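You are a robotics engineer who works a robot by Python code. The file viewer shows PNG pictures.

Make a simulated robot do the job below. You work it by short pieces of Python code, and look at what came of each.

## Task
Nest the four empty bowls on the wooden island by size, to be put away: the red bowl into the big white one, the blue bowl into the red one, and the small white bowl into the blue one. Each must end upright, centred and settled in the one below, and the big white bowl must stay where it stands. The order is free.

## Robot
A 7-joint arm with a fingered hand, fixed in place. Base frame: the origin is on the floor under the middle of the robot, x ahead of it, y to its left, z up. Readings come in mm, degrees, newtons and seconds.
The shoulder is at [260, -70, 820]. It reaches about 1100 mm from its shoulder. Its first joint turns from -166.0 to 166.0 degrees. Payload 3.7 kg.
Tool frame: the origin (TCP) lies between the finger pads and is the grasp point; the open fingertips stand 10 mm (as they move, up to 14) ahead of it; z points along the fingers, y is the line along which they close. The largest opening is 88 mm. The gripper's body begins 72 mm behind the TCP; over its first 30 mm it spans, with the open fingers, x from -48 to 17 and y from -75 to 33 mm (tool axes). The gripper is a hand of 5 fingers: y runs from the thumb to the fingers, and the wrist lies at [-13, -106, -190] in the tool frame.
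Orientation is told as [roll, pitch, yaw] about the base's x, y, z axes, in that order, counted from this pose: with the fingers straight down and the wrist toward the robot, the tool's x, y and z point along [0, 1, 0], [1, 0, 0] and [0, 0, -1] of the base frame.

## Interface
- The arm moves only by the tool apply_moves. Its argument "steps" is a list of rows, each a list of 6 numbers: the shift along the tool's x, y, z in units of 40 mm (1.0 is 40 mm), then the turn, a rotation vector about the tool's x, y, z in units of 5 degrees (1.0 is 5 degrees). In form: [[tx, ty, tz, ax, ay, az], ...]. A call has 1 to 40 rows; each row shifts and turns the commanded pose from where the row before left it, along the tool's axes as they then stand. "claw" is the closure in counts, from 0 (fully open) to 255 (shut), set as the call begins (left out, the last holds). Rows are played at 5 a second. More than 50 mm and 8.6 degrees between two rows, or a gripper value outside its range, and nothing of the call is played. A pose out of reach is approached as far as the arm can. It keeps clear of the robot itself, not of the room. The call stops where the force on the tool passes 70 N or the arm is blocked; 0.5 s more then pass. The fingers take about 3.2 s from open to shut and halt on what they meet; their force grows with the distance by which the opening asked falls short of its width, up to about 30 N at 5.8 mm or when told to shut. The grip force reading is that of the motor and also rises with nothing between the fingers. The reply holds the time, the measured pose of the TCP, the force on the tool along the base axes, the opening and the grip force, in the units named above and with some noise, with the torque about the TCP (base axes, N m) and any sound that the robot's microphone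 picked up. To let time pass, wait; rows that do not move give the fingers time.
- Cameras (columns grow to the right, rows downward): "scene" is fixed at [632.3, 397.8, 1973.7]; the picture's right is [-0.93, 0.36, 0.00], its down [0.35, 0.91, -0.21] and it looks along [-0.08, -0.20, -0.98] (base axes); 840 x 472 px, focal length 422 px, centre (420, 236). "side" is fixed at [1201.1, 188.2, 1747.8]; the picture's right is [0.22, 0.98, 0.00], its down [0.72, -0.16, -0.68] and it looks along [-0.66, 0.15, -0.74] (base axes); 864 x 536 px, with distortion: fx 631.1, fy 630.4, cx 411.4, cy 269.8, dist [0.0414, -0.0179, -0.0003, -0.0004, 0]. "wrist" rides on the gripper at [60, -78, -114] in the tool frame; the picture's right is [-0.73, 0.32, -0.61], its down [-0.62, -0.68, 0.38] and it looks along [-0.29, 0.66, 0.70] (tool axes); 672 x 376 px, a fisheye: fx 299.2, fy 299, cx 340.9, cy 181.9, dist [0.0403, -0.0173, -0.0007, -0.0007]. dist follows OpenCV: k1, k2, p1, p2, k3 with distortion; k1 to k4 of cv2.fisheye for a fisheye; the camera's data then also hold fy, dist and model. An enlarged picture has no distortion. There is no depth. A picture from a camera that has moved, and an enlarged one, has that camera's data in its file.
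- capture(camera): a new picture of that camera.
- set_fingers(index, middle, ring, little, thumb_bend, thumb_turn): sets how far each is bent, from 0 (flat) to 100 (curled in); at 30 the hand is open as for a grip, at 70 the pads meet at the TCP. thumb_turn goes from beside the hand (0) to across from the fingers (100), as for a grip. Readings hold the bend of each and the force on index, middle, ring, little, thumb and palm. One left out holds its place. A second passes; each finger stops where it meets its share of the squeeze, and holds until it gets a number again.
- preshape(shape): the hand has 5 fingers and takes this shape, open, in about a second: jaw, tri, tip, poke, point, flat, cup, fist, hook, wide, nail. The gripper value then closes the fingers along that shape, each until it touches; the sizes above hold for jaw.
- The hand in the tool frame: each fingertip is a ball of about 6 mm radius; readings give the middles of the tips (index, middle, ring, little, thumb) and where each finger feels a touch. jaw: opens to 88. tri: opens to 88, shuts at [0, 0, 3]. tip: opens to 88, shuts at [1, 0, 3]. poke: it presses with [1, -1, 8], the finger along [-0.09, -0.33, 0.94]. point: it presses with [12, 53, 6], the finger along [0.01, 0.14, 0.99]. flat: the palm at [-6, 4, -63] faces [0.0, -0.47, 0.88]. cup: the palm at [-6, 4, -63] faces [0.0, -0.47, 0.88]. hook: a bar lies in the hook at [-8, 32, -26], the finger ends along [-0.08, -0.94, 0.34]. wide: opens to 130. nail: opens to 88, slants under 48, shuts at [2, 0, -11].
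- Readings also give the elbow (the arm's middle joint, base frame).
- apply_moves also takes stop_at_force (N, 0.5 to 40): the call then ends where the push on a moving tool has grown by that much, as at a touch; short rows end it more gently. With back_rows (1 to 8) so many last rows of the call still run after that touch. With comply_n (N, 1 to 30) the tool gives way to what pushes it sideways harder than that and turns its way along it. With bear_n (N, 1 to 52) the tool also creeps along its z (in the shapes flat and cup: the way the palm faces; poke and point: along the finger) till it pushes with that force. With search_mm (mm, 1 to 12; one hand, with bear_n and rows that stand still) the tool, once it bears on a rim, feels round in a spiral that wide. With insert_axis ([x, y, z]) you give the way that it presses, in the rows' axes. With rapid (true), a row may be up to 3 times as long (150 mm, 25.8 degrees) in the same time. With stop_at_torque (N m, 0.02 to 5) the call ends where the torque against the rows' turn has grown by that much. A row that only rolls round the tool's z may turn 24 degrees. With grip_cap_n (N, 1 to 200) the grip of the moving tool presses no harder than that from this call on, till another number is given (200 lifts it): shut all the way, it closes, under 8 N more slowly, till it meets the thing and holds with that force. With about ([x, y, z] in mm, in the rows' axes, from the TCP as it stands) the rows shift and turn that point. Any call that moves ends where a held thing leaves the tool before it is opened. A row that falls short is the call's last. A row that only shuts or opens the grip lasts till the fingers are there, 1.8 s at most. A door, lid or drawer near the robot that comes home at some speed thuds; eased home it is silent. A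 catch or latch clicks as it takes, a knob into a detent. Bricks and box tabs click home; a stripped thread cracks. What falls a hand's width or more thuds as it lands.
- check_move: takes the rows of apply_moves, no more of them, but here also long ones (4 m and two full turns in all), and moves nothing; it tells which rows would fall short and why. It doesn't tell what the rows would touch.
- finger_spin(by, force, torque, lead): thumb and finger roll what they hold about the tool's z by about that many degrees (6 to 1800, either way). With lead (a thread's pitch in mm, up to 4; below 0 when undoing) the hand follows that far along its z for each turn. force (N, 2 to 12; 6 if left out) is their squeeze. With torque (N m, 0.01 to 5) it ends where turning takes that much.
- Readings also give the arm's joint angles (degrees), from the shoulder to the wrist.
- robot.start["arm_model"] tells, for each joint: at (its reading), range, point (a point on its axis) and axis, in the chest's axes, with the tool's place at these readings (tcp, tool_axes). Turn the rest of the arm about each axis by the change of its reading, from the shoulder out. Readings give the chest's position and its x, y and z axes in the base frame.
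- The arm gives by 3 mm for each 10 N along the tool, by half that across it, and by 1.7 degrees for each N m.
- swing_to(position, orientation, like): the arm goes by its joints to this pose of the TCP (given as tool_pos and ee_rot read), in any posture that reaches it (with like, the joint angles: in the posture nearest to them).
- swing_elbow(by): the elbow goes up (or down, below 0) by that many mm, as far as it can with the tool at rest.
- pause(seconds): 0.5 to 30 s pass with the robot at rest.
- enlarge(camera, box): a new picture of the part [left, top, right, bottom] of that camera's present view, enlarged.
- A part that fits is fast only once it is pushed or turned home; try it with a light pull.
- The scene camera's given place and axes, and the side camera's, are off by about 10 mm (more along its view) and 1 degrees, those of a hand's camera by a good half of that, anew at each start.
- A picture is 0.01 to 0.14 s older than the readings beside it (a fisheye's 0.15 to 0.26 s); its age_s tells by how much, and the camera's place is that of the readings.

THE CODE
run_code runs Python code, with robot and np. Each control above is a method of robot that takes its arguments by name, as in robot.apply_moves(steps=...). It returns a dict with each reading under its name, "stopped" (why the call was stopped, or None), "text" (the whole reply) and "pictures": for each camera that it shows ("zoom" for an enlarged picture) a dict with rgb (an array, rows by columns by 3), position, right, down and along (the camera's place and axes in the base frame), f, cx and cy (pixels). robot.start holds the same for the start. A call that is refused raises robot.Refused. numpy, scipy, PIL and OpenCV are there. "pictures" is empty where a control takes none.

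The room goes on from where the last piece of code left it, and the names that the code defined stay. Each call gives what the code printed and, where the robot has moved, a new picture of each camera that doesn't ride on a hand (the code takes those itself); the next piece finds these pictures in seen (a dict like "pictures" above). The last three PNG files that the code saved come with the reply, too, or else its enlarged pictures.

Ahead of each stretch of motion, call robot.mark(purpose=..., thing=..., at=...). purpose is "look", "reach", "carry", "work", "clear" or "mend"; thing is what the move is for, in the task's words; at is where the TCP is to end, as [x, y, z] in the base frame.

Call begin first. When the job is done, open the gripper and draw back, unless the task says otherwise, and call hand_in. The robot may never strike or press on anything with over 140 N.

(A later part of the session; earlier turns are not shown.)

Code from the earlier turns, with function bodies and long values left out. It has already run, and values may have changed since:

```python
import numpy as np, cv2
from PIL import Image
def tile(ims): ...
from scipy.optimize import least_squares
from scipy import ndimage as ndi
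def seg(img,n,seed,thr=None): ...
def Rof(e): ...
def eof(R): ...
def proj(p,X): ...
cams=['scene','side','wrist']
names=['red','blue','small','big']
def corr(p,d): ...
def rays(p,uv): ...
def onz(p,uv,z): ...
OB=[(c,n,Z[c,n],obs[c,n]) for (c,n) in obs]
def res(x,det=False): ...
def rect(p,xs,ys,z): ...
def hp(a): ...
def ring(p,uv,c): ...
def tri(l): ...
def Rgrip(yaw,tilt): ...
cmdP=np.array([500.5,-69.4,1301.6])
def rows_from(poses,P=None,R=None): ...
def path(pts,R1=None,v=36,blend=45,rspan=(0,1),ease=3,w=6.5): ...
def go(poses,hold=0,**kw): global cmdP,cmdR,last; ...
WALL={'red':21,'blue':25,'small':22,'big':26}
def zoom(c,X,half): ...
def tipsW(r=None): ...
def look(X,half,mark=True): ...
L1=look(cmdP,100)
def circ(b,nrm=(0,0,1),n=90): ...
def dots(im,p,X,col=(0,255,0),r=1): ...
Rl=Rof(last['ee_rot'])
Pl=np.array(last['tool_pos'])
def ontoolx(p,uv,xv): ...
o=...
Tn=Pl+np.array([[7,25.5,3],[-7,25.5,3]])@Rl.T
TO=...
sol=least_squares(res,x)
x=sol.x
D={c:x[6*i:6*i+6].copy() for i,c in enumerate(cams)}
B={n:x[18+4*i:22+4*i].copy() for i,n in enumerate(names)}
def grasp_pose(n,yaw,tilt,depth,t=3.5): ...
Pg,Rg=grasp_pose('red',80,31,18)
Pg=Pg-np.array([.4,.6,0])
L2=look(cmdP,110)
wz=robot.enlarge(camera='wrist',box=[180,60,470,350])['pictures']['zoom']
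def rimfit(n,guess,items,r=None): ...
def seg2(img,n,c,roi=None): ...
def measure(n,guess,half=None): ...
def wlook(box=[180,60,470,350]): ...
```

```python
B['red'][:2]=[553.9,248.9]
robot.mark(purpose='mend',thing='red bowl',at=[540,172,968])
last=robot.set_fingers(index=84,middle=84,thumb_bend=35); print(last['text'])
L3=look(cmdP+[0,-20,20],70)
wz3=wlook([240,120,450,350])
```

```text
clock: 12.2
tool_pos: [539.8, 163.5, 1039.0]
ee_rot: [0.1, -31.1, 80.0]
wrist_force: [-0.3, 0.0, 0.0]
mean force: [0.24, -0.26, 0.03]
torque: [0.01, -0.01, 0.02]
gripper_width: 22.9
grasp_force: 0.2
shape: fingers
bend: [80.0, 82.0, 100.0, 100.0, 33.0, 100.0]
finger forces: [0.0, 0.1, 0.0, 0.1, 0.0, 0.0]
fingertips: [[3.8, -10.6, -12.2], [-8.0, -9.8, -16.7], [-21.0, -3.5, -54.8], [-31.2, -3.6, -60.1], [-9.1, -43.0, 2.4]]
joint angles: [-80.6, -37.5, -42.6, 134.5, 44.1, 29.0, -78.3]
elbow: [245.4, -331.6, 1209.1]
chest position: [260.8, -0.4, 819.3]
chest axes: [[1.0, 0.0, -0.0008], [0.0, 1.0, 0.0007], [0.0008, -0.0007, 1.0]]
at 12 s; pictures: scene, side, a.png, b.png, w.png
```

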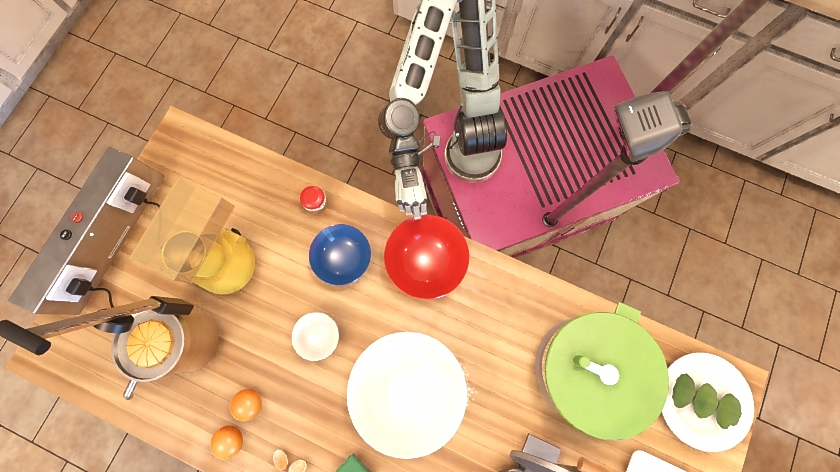

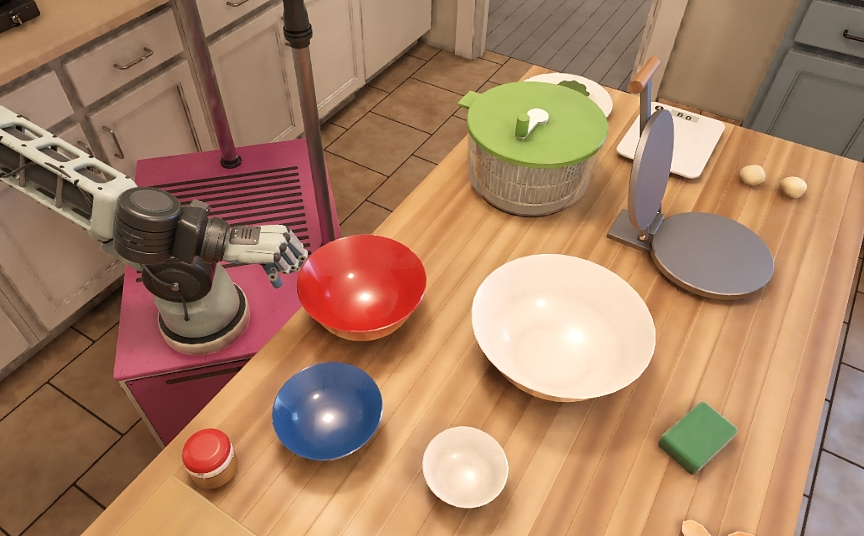

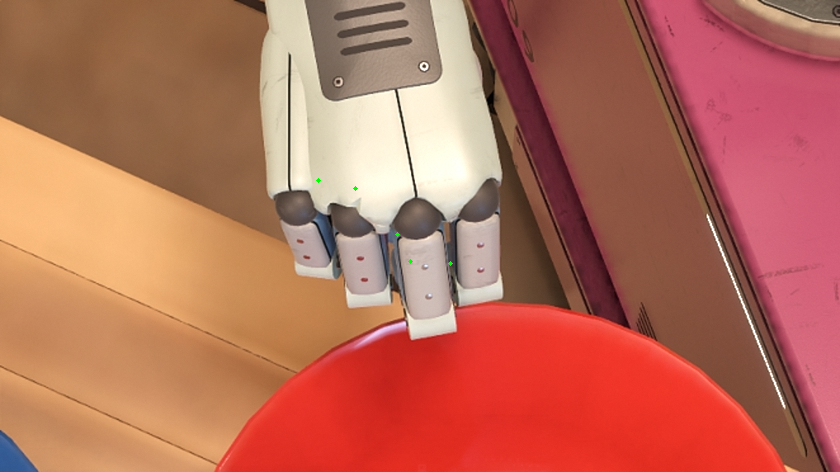

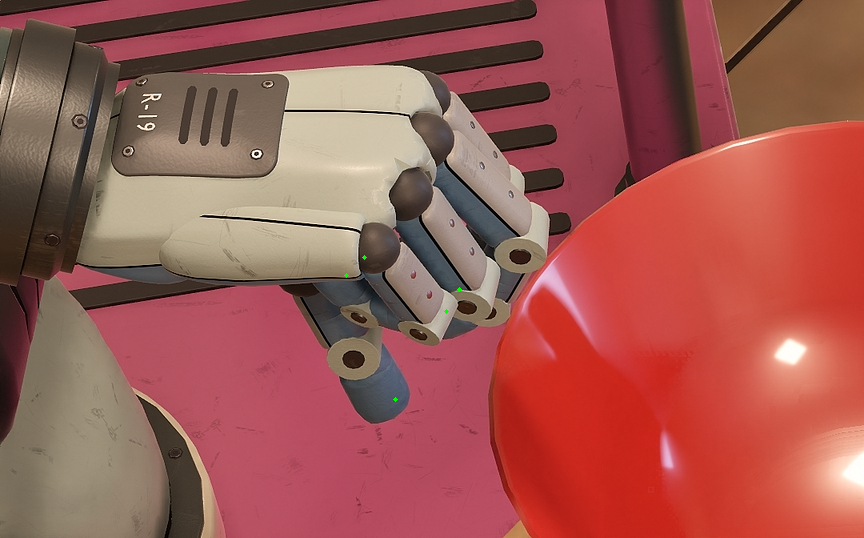

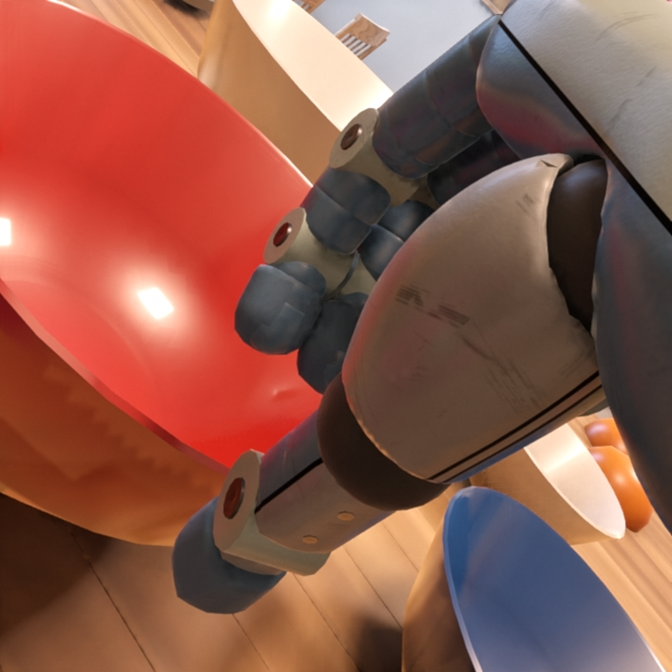

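```python
def kpose(n,yaw,tilt,depth,gap,F=np.array([-2,-10.2,-14.5]),t=3):
    b=B[n];a=np.radians(WALL[n]);f=np.array([np.cos(np.radians(yaw)),np.sin(np.radians(yaw)),0]);up=np.array([0,0,1.])
    R=Rgrip(yaw,tilt)
    X=b[:3]-f*(b[3]-t)+depth*(f*np.sin(a)-up*np.cos(a))+gap*(f*np.cos(a)+up*np.sin(a))
    return X-R@F,R
P1,R1=kpose('red',80,11,-2,12); P2,_=kpose('red',80,11,24,7)
print(P1,P2)
robot.mark(purpose='mend',thing='red bowl',at=P2.tolist())
go(path([P1,P2],R1,v=10,blend=10,rspan=(0,.6),ease=2),stop_at_force=6)
L3=look(cmdP+[0,0,20],80)
wz3=wlook([180,80,450,350])
```

```text
[ 539.42  178.31 1000.98] [540.23 182.89 974.91]
clock: 15.2
tool_pos: [538.8, 182.6, 975.9]
ee_rot: [0.1, -10.9, 80.1]
wrist_force: [0.0, 2.0, 1.8]
torque: [-0.04, 0.02, 0.03]
gripper_width: 25.0
grasp_force: 0.8
shape: fingers
bend: [83.0, 84.0, 100.0, 100.0, 33.0, 100.0]
finger forces: [0.0, 2.3, 0.0, 0.1, 0.0, 0.0]
fingertips: [[4.2, -12.2, -18.7], [-7.4, -10.8, -20.6], [-21.0, -3.5, -54.8], [-31.2, -3.6, -60.1], [-9.1, -43.0, 2.4]]
touch: [-, [-11.1, -16.9, -19.4], -, -, -]
joint angles: [-70.8, -23.5, -34.8, 132.5, 33.8, 36.3, -68.2]
elbow: [233.5, -222.6, 1262.1]
joints allow a turn about the tool's z of: [120.0, -190.0]
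chest position: [260.8, -0.1, 819.4]
chest axes: [[1.0, 0.0, -0.0008], [0.0, 1.0, 0.0004], [0.0008, -0.0004, 1.0]]
cmd [540.23 182.89 974.91] [ -0. -11.  80.]
at 15 s; pictures: scene, side, a.png, b.png, w.png
```

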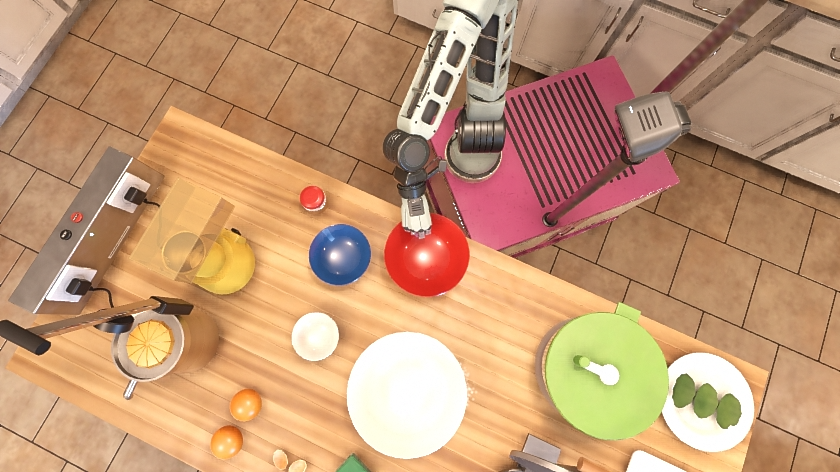

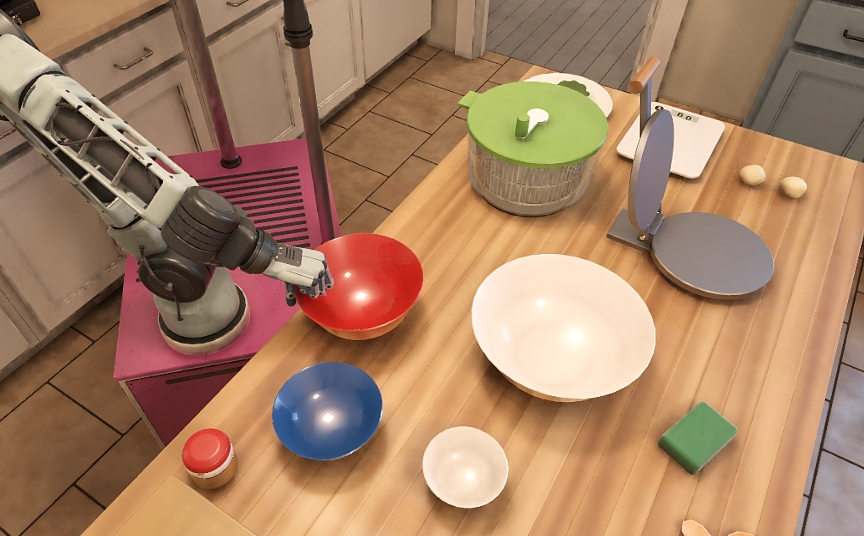

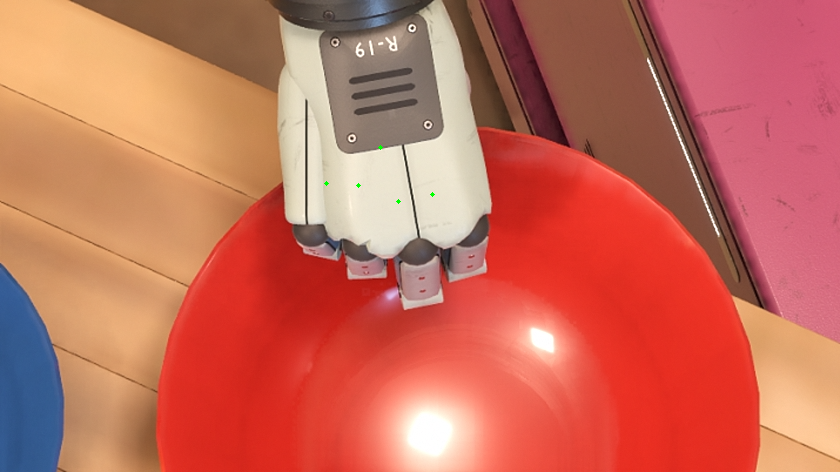

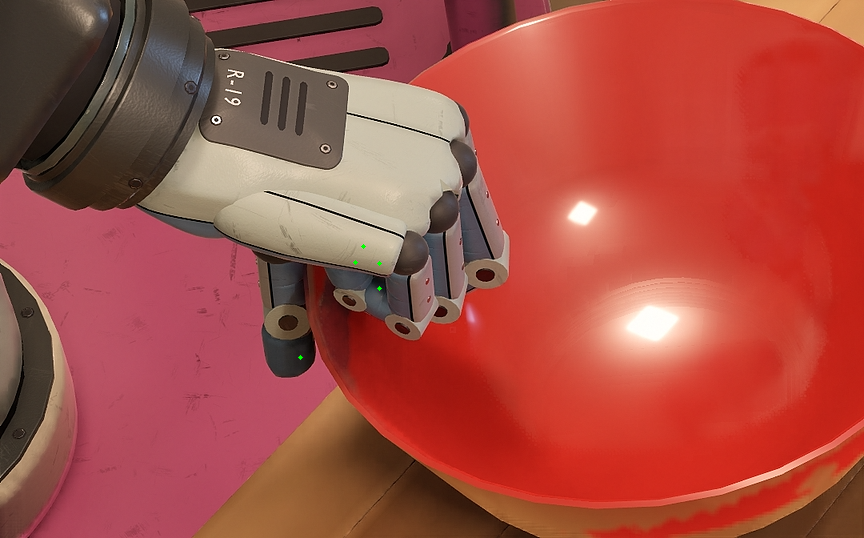

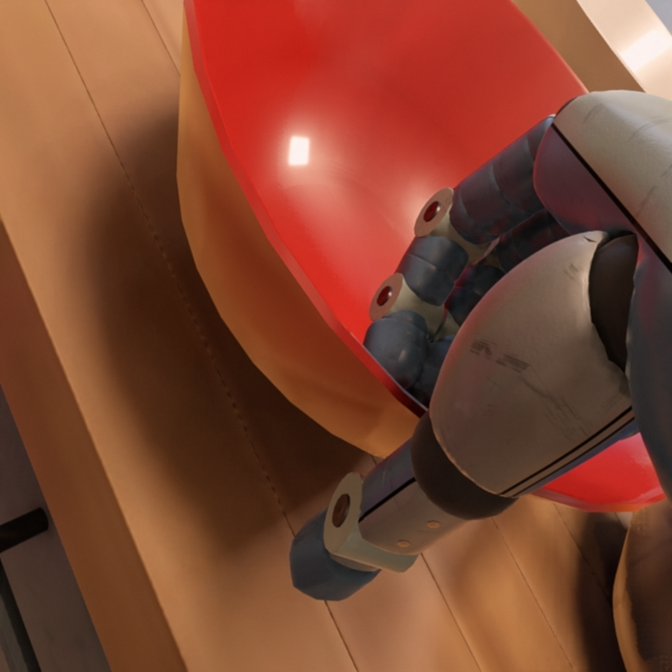

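```python
cen,nr=measure('red',B['red'][:3])
def intool(cen,nr,n):
    Rl=Rof(last['ee_rot']);Pl=np.array(last['tool_pos'])
    c=Rl.T@(cen-Pl);m=Rl.T@nr
    K=(circ(np.r_[cen,B[n][3]],nr,720)-Pl)@Rl
    K=K[K[:,1]<c[1]];k=K[np.argmin(abs(K[:,0]))]
    print('in tool: centre',c,'normal',m.round(3).tolist(),'rim at x=0',k); return c,m
intool(cen,nr,'red')
q=corr(wz3,D['wrist']);im=wz3['rgb'].copy();dots(im,q,circ(np.r_[cen,98.3],nr,180));dots(im,q,tipsW(),r=2);Image.fromarray(im).save('w.png')
```

```text
red centre [ 551.98  244.53 1008.56] normal [-0.004, -0.032, 0.999] tilt 1.8 inl 0.46
in tool: centre [ -2.3   68.3  -20.11] normal [0.0, 0.157, -0.988] rim at x=0 [ -0.39 -28.75 -35.59]
at 15 s; pictures: a.png, b.png, w.png
```

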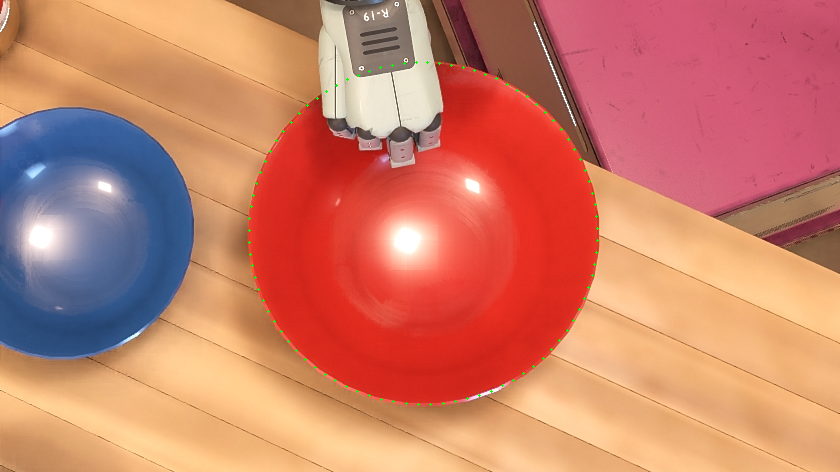

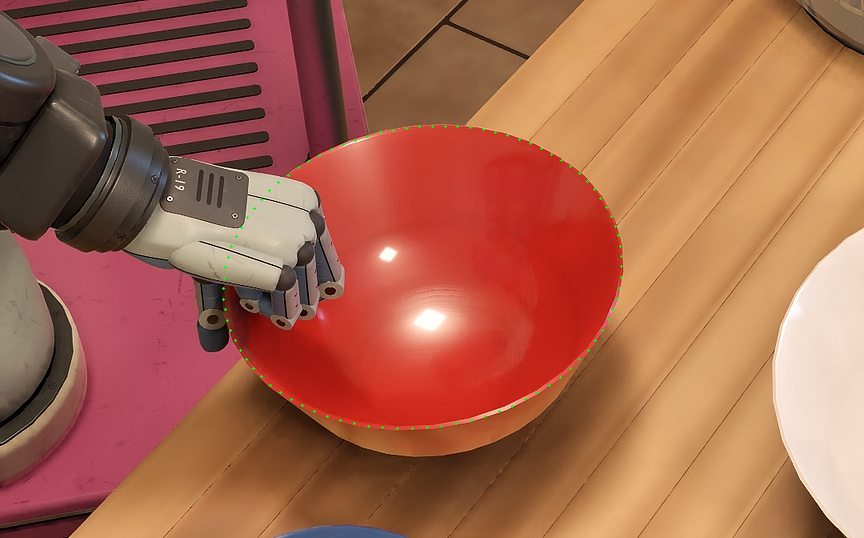

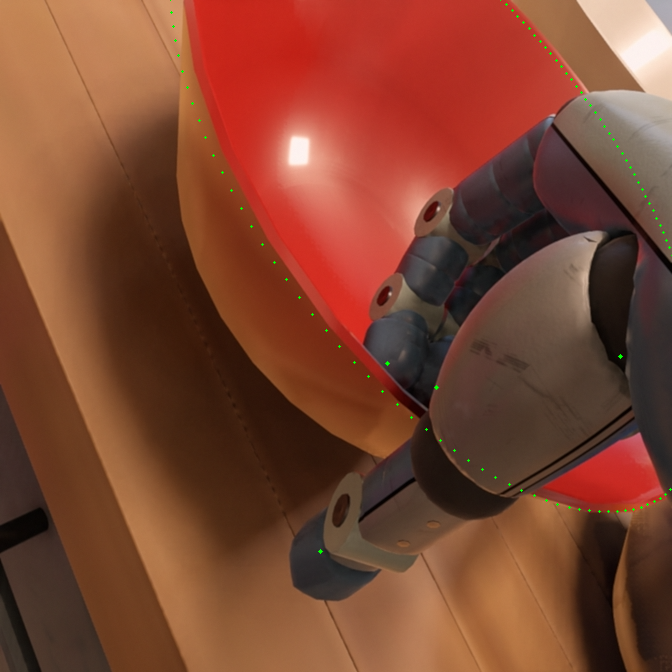

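```python
last=robot.set_fingers(thumb_bend=72); print(last['text'])
cen,nr=measure('red',cen); intool(cen,nr,'red')
wz3=wlook([180,80,450,350])
```

```text
clock: 16.6
tool_pos: [539.6, 182.9, 976.9]
ee_rot: [0.1, -11.7, 79.9]
wrist_force: [-0.7, -1.1, 4.1]
mean force: [-0.77, 0.94, 3.51]
torque: [0.3, 0.07, 0.11]
gripper_width: 10.2
grasp_force: 38.0
shape: fingers
bend: [81.0, 83.0, 100.0, 100.0, 37.0, 100.0]
finger forces: [16.3, 22.4, 0.1, 0.0, 37.2, 0.1]
fingertips: [[4.4, -8.4, -16.3], [-10.0, -6.8, -19.7], [-21.0, -3.5, -54.8], [-31.2, -3.6, -60.1], [-10.7, -16.2, 2.4]]
touch: [[1.5, -13.1, -12.3], [-12.7, -12.4, -17.5], -, -, [-5.9, -19.0, -32.9]]
joint angles: [-71.1, -23.9, -35.2, 132.6, 34.4, 36.1, -68.7]
elbow: [228.6, -228.4, 1261.6]
chest position: [260.7, -0.3, 819.4]
chest axes: [[1.0, 0.0, -0.0007], [0.0, 1.0, 0.0005], [0.0007, -0.0005, 1.0]]
red centre [ 554.79  248.14 1007.07] normal [-0.006, 0.006, 1.0] tilt 0.5 inl 0.46
in tool: centre [ -3.49  71.62 -15.98] normal [0.009, 0.207, -0.978] rim at x=0 [ -0.19 -24.5  -36.3 ]
at 17 s; pictures: scene, side, a.png, b.png, w.png
```

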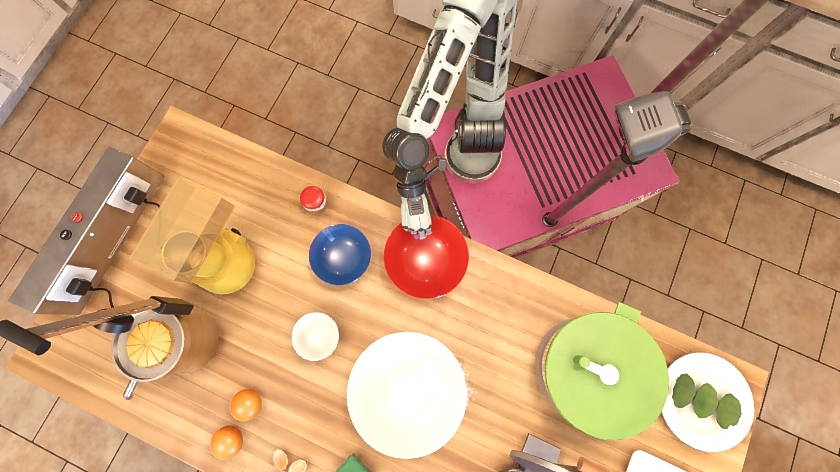

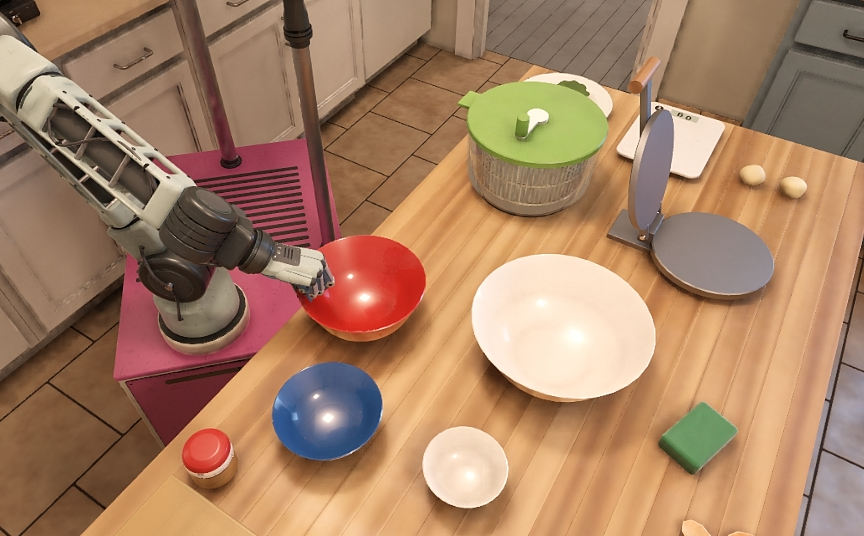

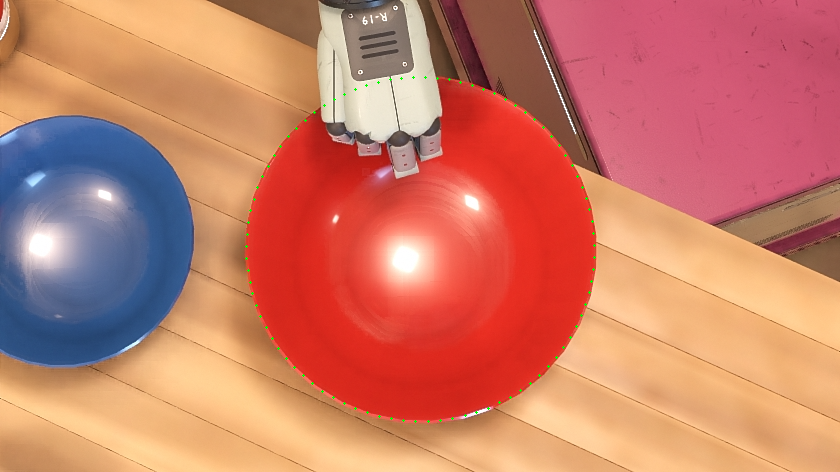

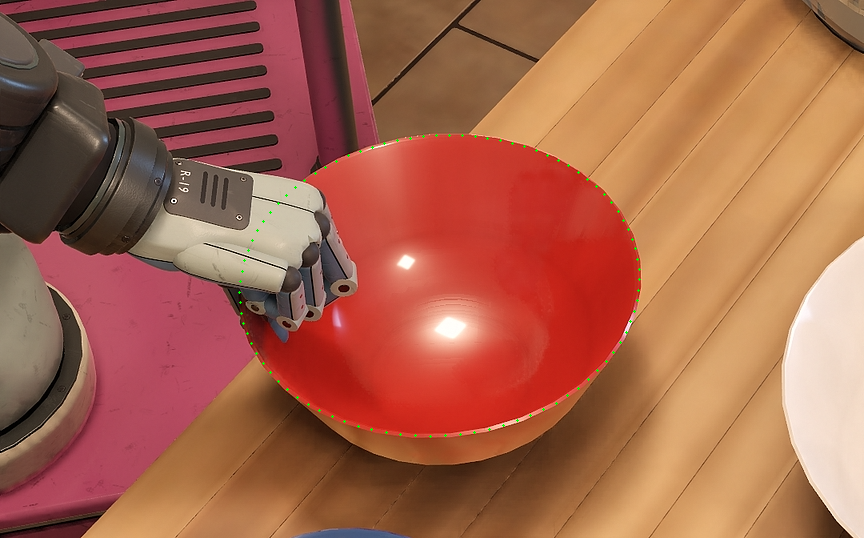

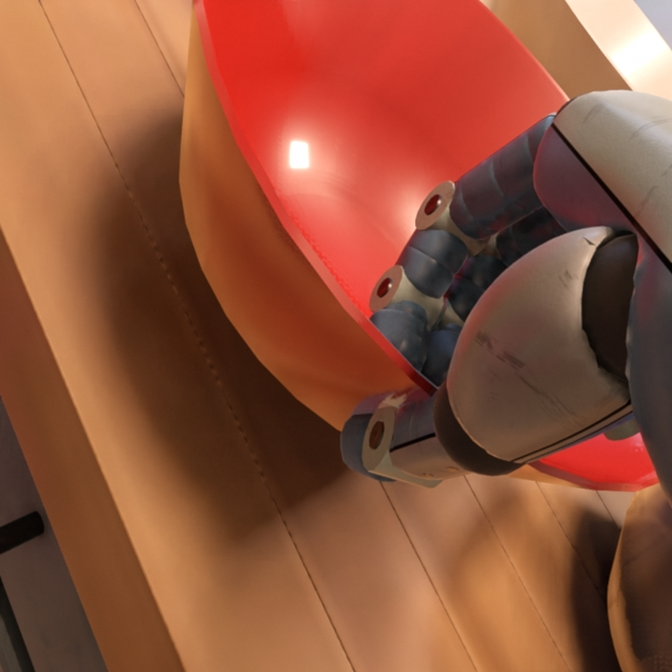

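```python
robot.mark(purpose='carry',thing='red bowl',at=(cmdP+np.r_[B['big'][:2]-cen[:2],15]).tolist())
go(path([cmdP+[0,0,20]],v=7,ease=2),hold=2)
cen,nr=measure('red',cen+[0,0,10]); intool(cen,nr,'red')
wz3=wlook([180,80,450,350])
```

```text
clock: 18.0
tool_pos: [540.1, 183.3, 996.4]
ee_rot: [0.3, -11.2, 79.9]
wrist_force: [-0.3, 1.2, -0.8]
mean force: [-0.24, 1.51, -1.31]
torque: [0.19, 0.12, -0.04]
gripper_width: 15.7
grasp_force: 31.0
shape: fingers
bend: [83.0, 81.0, 100.0, 100.0, 35.0, 100.0]
finger forces: [13.4, 16.9, 3.2, 0.0, 30.2, 0.1]
fingertips: [[3.8, -11.3, -16.9], [-8.0, -5.6, -16.2], [-21.4, -2.5, -55.8], [-31.2, -3.6, -60.1], [-19.1, -14.8, 0.8]]
touch: [[-0.2, -14.8, -12.6], [-10.1, -11.3, -14.5], [-23.3, -7.3, -38.7], -, [-7.3, -16.6, -31.6]]
joint angles: [-69.3, -23.9, -33.2, 130.2, 32.6, 38.6, -65.7]
elbow: [225.9, -225.9, 1260.7]
joints allow a turn about the tool's z of: [130.0, -190.0]
chest position: [260.8, -0.1, 819.3]
chest axes: [[1.0, 0.0, -0.0008], [0.0, 1.0, 0.0004], [0.0008, -0.0004, 1.0]]
cmd [540.23 182.89 994.91] [ -0. -11.  80.]
red centre [ 545.13  252.07 1013.73] normal [-0.157, 0.138, 0.978] tilt 12.1 inl 0.5
in tool: centre [ 7.13 70.65 -3.64] normal [0.183, 0.297, -0.937] rim at x=0 [ -0.12 -22.39 -34.51]
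at 18 s; pictures: scene, side, a.png, b.png, w.png
```

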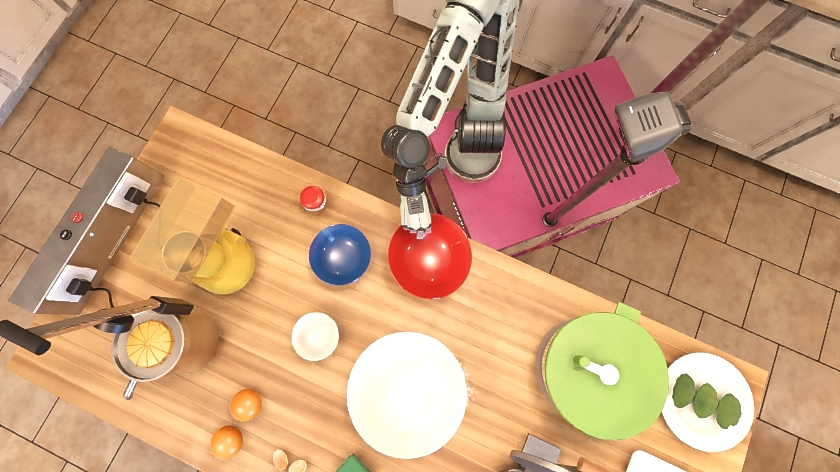

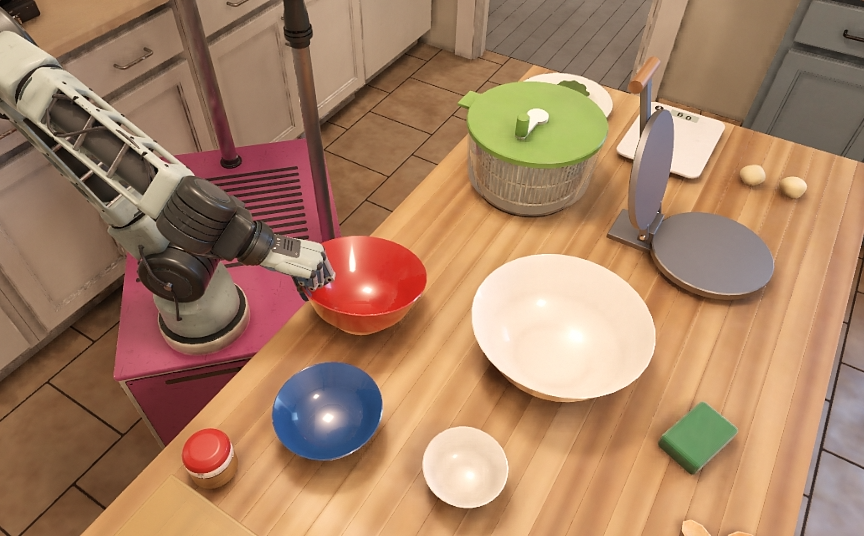

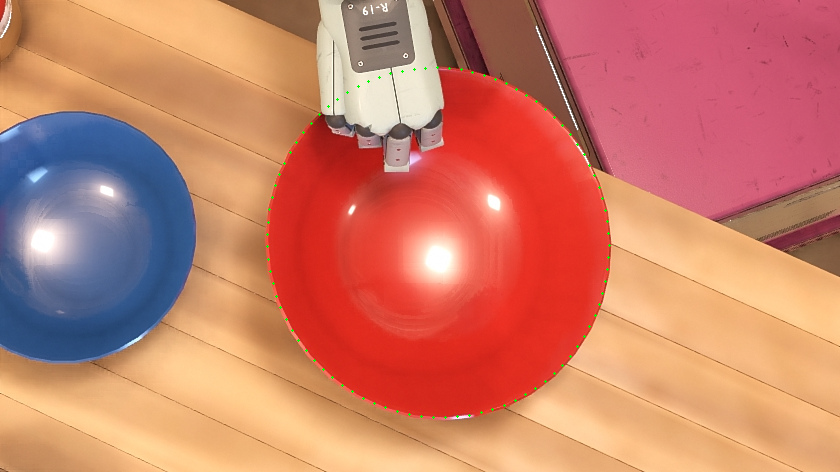

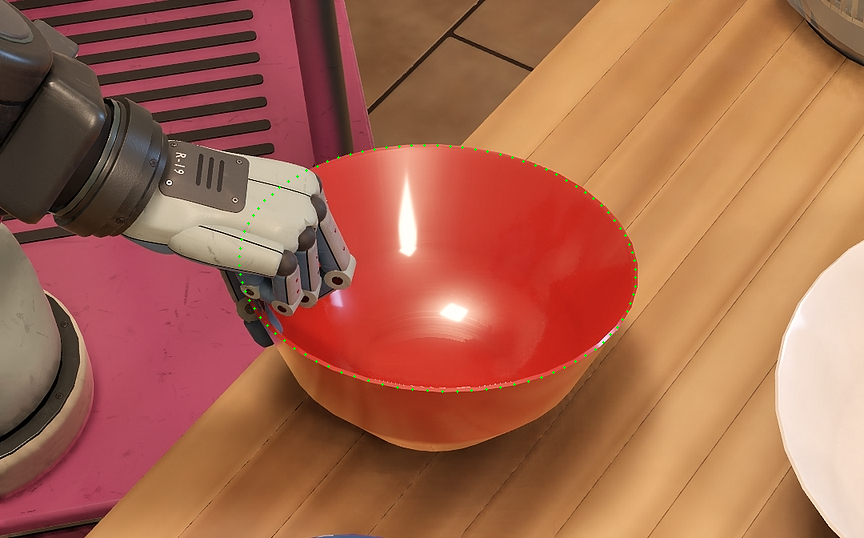

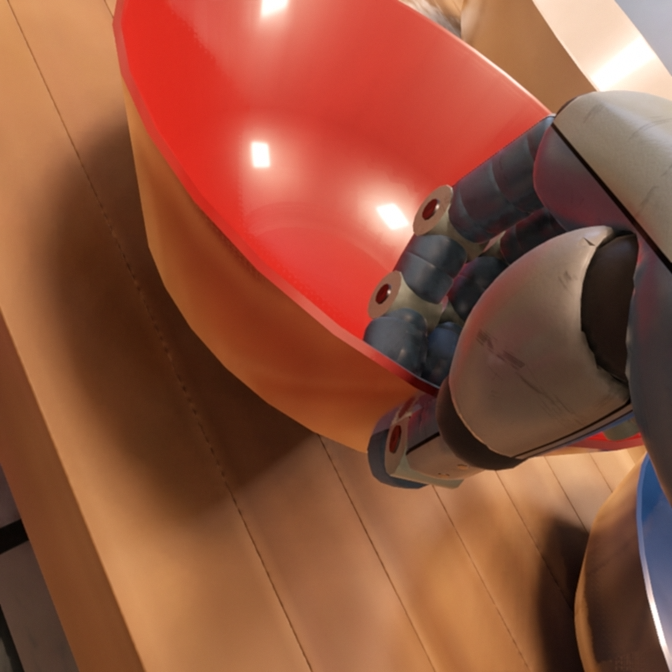

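```python
def inbowl(pos,rot,cen,nr,pts,lab):
    R=Rof(rot);X=np.array(pos)+np.array(pts,float)@R.T-cen;nr=np.array(nr)/np.linalg.norm(nr)
    h=X@nr;r=np.linalg.norm(X-np.outer(h,nr),axis=1)
    print(' | '.join(f'{l}: r{a:.1f} h{b:.1f} (vis.outer {98.3+b*np.tan(np.radians(21)):.1f})' for l,a,b in zip(lab.split(),r,h)))
items=[(corr(L2[c],D[c]),seg2(L2[c]['rgb'],'red',c)) for c in L2]
c1,n1=rimfit('red',[555,254,1007],items)
inbowl([541,163.2,995.2],[0,-31.1,79.7],c1,n1,[[7.1,7.1,2.6],[-7.5,8.8,2.4],[-.5,-.8,-.4],[7.1,4.2,2.8],[-6.6,5.2,1.9],[.6,2.8,1.6]],'I M T ti tm tt')
inbowl([538.8,182.6,975.9],[.1,-10.9,80.1],[551.98,244.53,1008.56],[-.004,-.032,1],[[4.2,-12.2,-18.7],[-7.4,-10.8,-20.6],[-11.1,-16.9,-19.4]],'I M tm')
inbowl([539.6,182.9,976.9],[.1,-11.7,79.9],[554.79,248.14,1007.07],[0,0,1],[[4.4,-8.4,-16.3],[-10,-6.8,-19.7],[-10.7,-16.2,2.4],[1.5,-13.1,-12.3],[-12.7,-12.4,-17.5],[-5.9,-19,-32.9]],'I M T ti tm tt')
inbowl(last['tool_pos'],last['ee_rot'],cen,nr,[[3.8,-11.3,-16.9],[-8,-5.6,-16.2],[-19.1,-14.8,.8],[-.2,-14.8,-12.6],[-10.1,-11.3,-14.5],[-23.3,-7.3,-38.7],[-7.3,-16.6,-31.6]],'I M T ti tm tr tt')
L4=look(cmdP+[0,-10,15],50)
wz4=robot.enlarge(camera='wrist',box=[280,170,400,290])['pictures']['zoom']
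q=corr(wz4,D['wrist']);im=wz4['rgb'].copy();dots(im,q,circ(np.r_[cen,98.3],nr,180));dots(im,q,tipsW(),r=3);Image.fromarray(im).save('w.png')
```

```text
red centre [ 553.67  251.86 1008.81] normal [-0.049, -0.025, 0.999] tilt 3.1 inl 0.4
I: r82.5 h-9.2 (vis.outer 94.8) | M: r81.7 h-8.9 (vis.outer 94.9) | T: r90.9 h-10.8 (vis.outer 94.2) | ti: r85.0 h-10.8 (vis.outer 94.1) | tm: r85.0 h-10.1 (vis.outer 94.4) | tt: r86.7 h-10.7 (vis.outer 94.2)
I: r79.5 h-14.1 (vis.outer 92.9) | M: r78.4 h-12.0 (vis.outer 93.7) | tm: r84.5 h-14.1 (vis.outer 92.9)
I: r78.8 h-15.9 (vis.outer 92.2) | M: r77.8 h-12.3 (vis.outer 93.6) | T: r82.6 h-35.8 (vis.outer 84.5) | ti: r82.4 h-20.8 (vis.outer 90.3) | tm: r83.1 h-15.6 (vis.outer 92.3) | tt: r92.2 h-1.8 (vis.outer 97.6)
I: r82.1 h-12.5 (vis.outer 93.5) | M: r77.6 h-13.6 (vis.outer 93.1) | T: r82.7 h-34.3 (vis.outer 85.1) | ti: r84.3 h-18.3 (vis.outer 91.3) | tm: r82.7 h-17.3 (vis.outer 91.7) | tr: r90.6 h4.2 (vis.outer 99.9) | tt: r92.7 h-2.3 (vis.outer 97.4)
at 18 s; pictures: a.png, b.png, w.png
```

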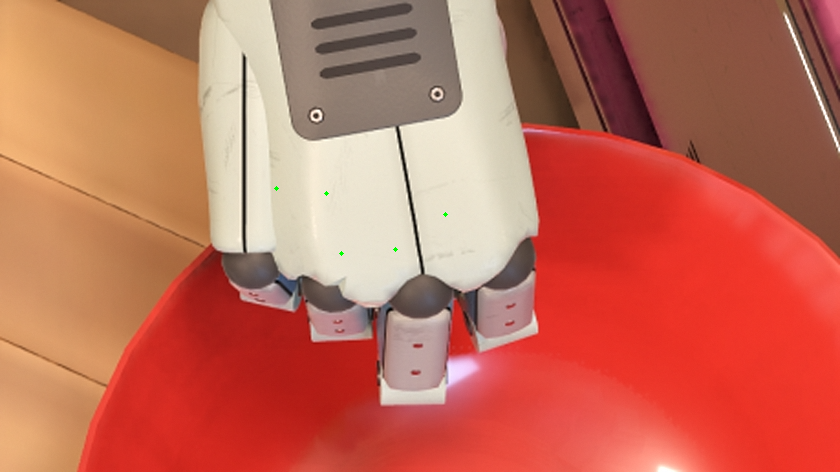

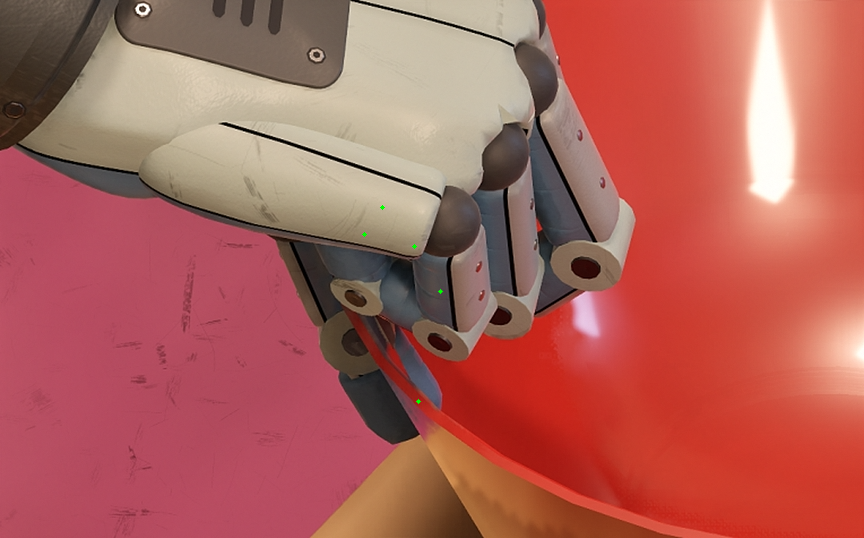

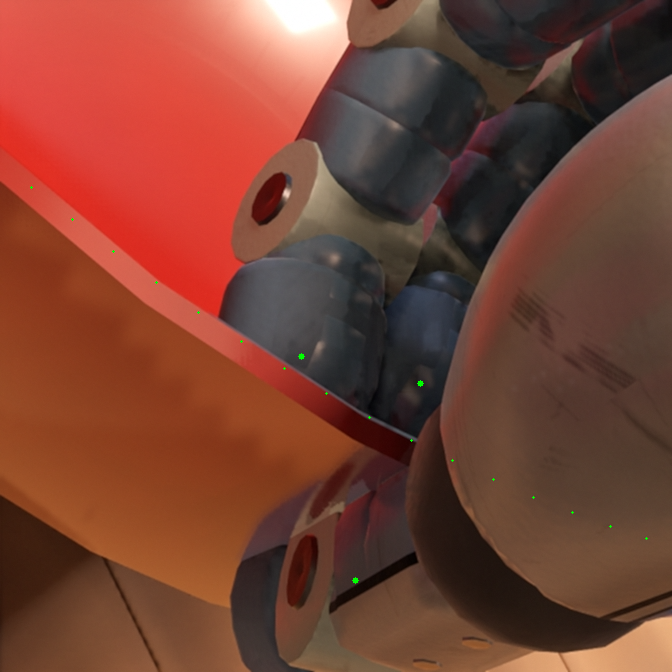

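```python
def fpose(c,yaw,tilt,r,h,F):
    f=np.array([np.cos(np.radians(yaw)),np.sin(np.radians(yaw)),0]);R=Rgrip(yaw,tilt)
    return np.array(c[:3])-f*r+[0,0,h]-R@np.array(F,float),R
P2,R2=fpose([559.7,239.3,1007.2],80,18,79,-15.5,[-8,-8.4,-16.6]); print(P2)
robot.mark(purpose='mend',thing='red bowl',at=P2.tolist())
go(path([P2],R2,v=7,ease=2),stop_at_force=9)
last=robot.set_fingers(index=82,middle=82,ring=81,thumb_bend=40,thumb_turn=98); print(last['text'])
cen,nr=measure('red',[559,240,1007]); intool(cen,nr,'red')
wz3=wlook([180,80,450,350])
```

```text
[540.38 175.81 978.51]
clock: 19.4
tool_pos: [543.3, 178.2, 988.2]
ee_rot: [0.4, -17.0, 79.7]
wrist_force: [1.6, -1.6, 5.4]
torque: [0.3, 0.18, -0.12]
gripper_width: 20.2
grasp_force: 35.5
shape: fingers
bend: [83.0, 81.0, 100.0, 100.0, 34.0, 100.0]
finger forces: [17.1, 14.5, 6.3, 0.1, 33.0, 0.1]
fingertips: [[4.3, -10.5, -18.2], [-7.9, -5.1, -15.8], [-22.1, -2.7, -56.6], [-31.2, -3.6, -60.1], [-27.3, -11.6, -2.8]]
touch: [[4.5, -15.6, -13.9], [-10.4, -11.2, -14.3], [-24.0, -6.3, -37.3], -, [-8.7, -15.3, -33.6]]
joint angles: [-74.2, -27.0, -38.7, 133.7, 38.6, 33.8, -73.1]
elbow: [233.5, -252.7, 1248.6]
joints allow a turn about the tool's z of: [120.0, -200.0]
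chest position: [260.8, -0.3, 819.4]
chest axes: [[1.0, 0.0, -0.0008], [0.0, 1.0, 0.0006], [0.0008, -0.0006, 1.0]]
stopped in row 4: the force on the tool changed by as much as was asked; the commanded pose now lies on the row's line, as far along as the tool got
cmd [543.3 178.2 988.2] [  0.4 -17.   79.7]
clock: 20.7
tool_pos: [540.9, 180.1, 986.7]
ee_rot: [0.1, -16.7, 80.0]
wrist_force: [-0.3, -1.3, -0.1]
mean force: [0.57, -0.38, 1.85]
torque: [-0.02, 0.0, 0.0]
gripper_width: 19.7
grasp_force: 0.1
shape: fingers
bend: [82.0, 82.0, 89.0, 100.0, 36.0, 100.0]
finger forces: [0.1, 0.0, 0.0, 0.0, 0.1, 0.0]
fingertips: [[4.4, -10.8, -16.4], [-8.3, -9.5, -18.1], [-20.4, -9.6, -36.2], [-31.2, -3.6, -60.1], [3.0, -40.9, 1.8]]
joint angles: [-74.2, -26.8, -38.4, 133.8, 38.4, 33.7, -73.1]
elbow: [236.2, -251.7, 1251.1]
chest position: [260.8, -0.2, 819.3]
chest axes: [[1.0, 0.0, -0.0008], [0.0, 1.0, 0.0005], [0.0008, -0.0005, 1.0]]
red centre [ 553.61  238.5  1007.05] normal [-0.003, 0.011, 1.0] tilt 0.7 inl 0.48
in tool: centre [-2.37 63.05 -2.34] normal [0.006, 0.297, -0.955] rim at x=0 [  0.26 -30.78 -31.54]
at 21 s; pictures: scene, side, a.png, b.png, w.png
```

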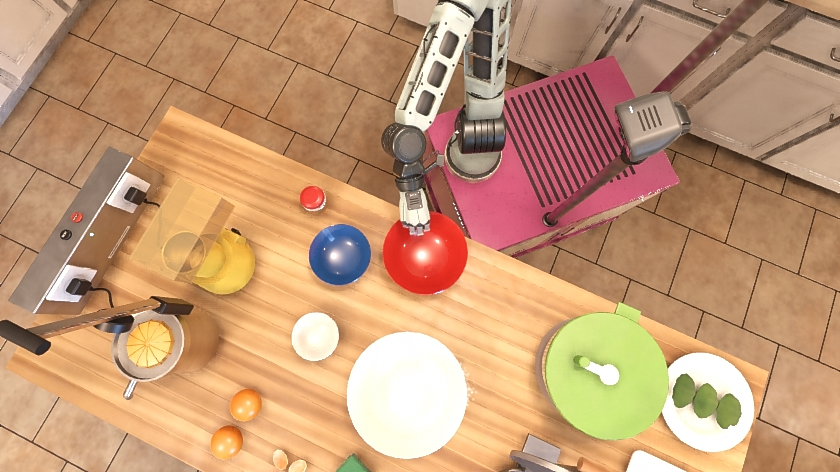

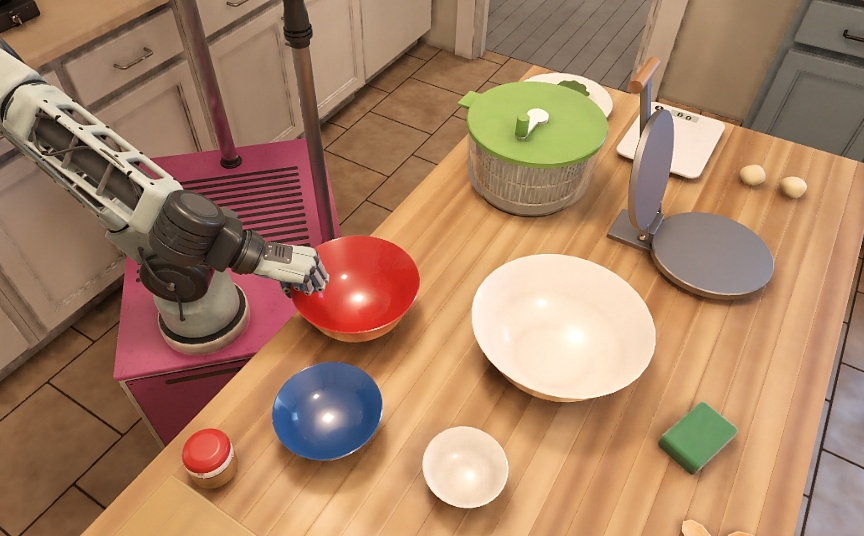

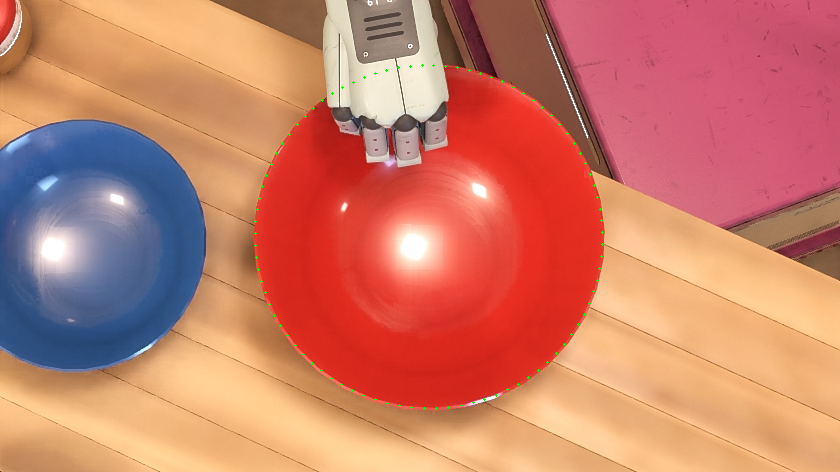

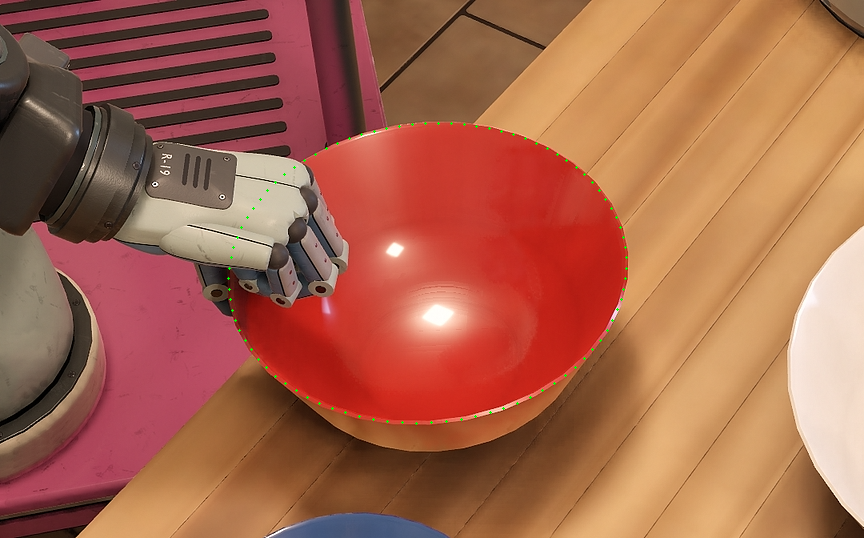

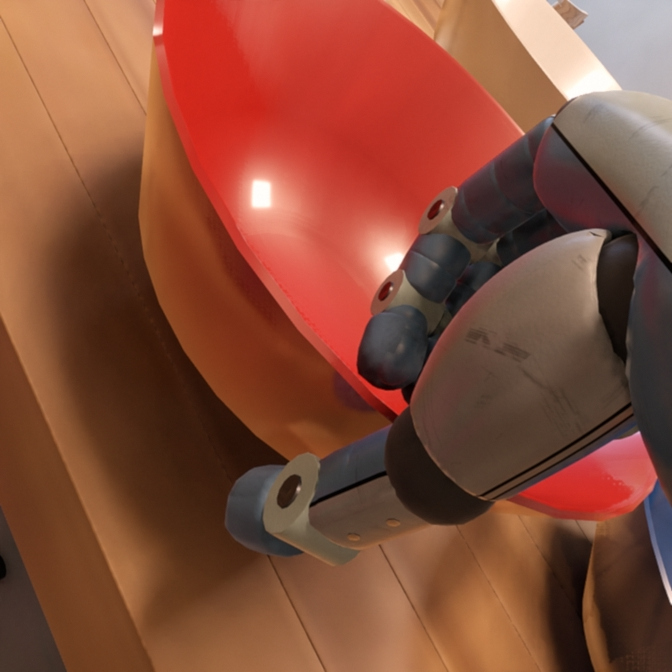

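```python
cmdP,cmdR=np.array(last['tool_pos']),Rof(last['ee_rot'])
P2,R2=fpose([553.6,238.5,1007.1],80,18,75.3,-16.5,[-5,-10.1,-17.2]); print(P2)
robot.mark(purpose='mend',thing='red bowl',at=P2.tolist())
go(path([P2],R2,v=6,ease=1))
last=robot.set_fingers(thumb_bend=70,thumb_turn=98); print(last['text'])
cen,nr=measure('red',[554,239,1007]); intool(cen,nr,'red')
wz3=wlook([180,80,450,350])
```

```text
[538.19 179.91 977.36]
clock: 21.6
tool_pos: [537.3, 179.0, 976.7]
ee_rot: [-0.1, -17.7, 80.3]
wrist_force: [0.1, 2.3, 1.7]
torque: [-0.09, -0.01, 0.02]
gripper_width: 18.4
grasp_force: 1.2
shape: fingers
bend: [82.0, 82.0, 82.0, 100.0, 37.0, 100.0]
finger forces: [0.1, 0.1, 2.4, 0.0, 0.1, 0.1]
fingertips: [[3.0, -12.4, -17.0], [-8.3, -9.5, -18.1], [-21.0, -9.8, -20.7], [-31.2, -3.6, -60.1], [3.5, -40.0, 1.9]]
touch: [-, -, [-23.1, -15.7, -17.8], -, -]
joint angles: [-75.8, -27.7, -39.8, 135.6, 39.9, 31.7, -75.4]
elbow: [239.0, -256.5, 1247.5]
joints allow a turn about the tool's z of: [110.0, -200.0]
chest position: [260.8, -0.1, 819.4]
chest axes: [[1.0, 0.0, -0.0008], [0.0, 1.0, 0.0004], [0.0008, -0.0004, 1.0]]
cmd [538.19 179.91 977.36] [  0. -18.  80.]
clock: 22.9
tool_pos: [536.4, 179.3, 976.5]
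ee_rot: [-0.1, -17.8, 80.4]
wrist_force: [-1.1, 3.1, 2.4]
mean force: [-1.55, 1.23, 2.32]
torque: [0.01, -0.08, 0.11]
gripper_width: 4.5
grasp_force: 30.3
shape: fingers
bend: [79.0, 81.0, 82.0, 100.0, 69.0, 100.0]
finger forces: [14.5, 10.8, 6.8, 0.1, 29.1, 0.1]
fingertips: [[3.9, -8.0, -11.1], [-8.5, -7.9, -14.9], [-20.0, -10.0, -21.4], [-31.2, -3.6, -60.1], [3.2, -17.6, 4.5]]
touch: [[6.5, -12.0, -6.3], [-4.5, -13.6, -11.6], [-22.7, -16.0, -17.6], -, [2.2, -16.9, -25.3]]
joint angles: [-75.7, -27.7, -39.7, 135.6, 39.8, 31.8, -75.4]
elbow: [239.4, -261.4, 1247.2]
chest position: [260.7, -0.1, 819.4]
chest axes: [[1.0, 0.0, -0.0007], [0.0, 1.0, 0.0004], [0.0007, -0.0004, 1.0]]
red centre [ 565.77  237.79 1007.37] normal [0.004, -0.021, 1.0] tilt 1.2 inl 0.42
in tool: centre [-19.22  69.01 -10.23] normal [-0.009, 0.286, -0.958] rim at x=0 [  0.17 -23.27 -38.01]
at 23 s; pictures: scene, side, a.png, b.png, w.png
```

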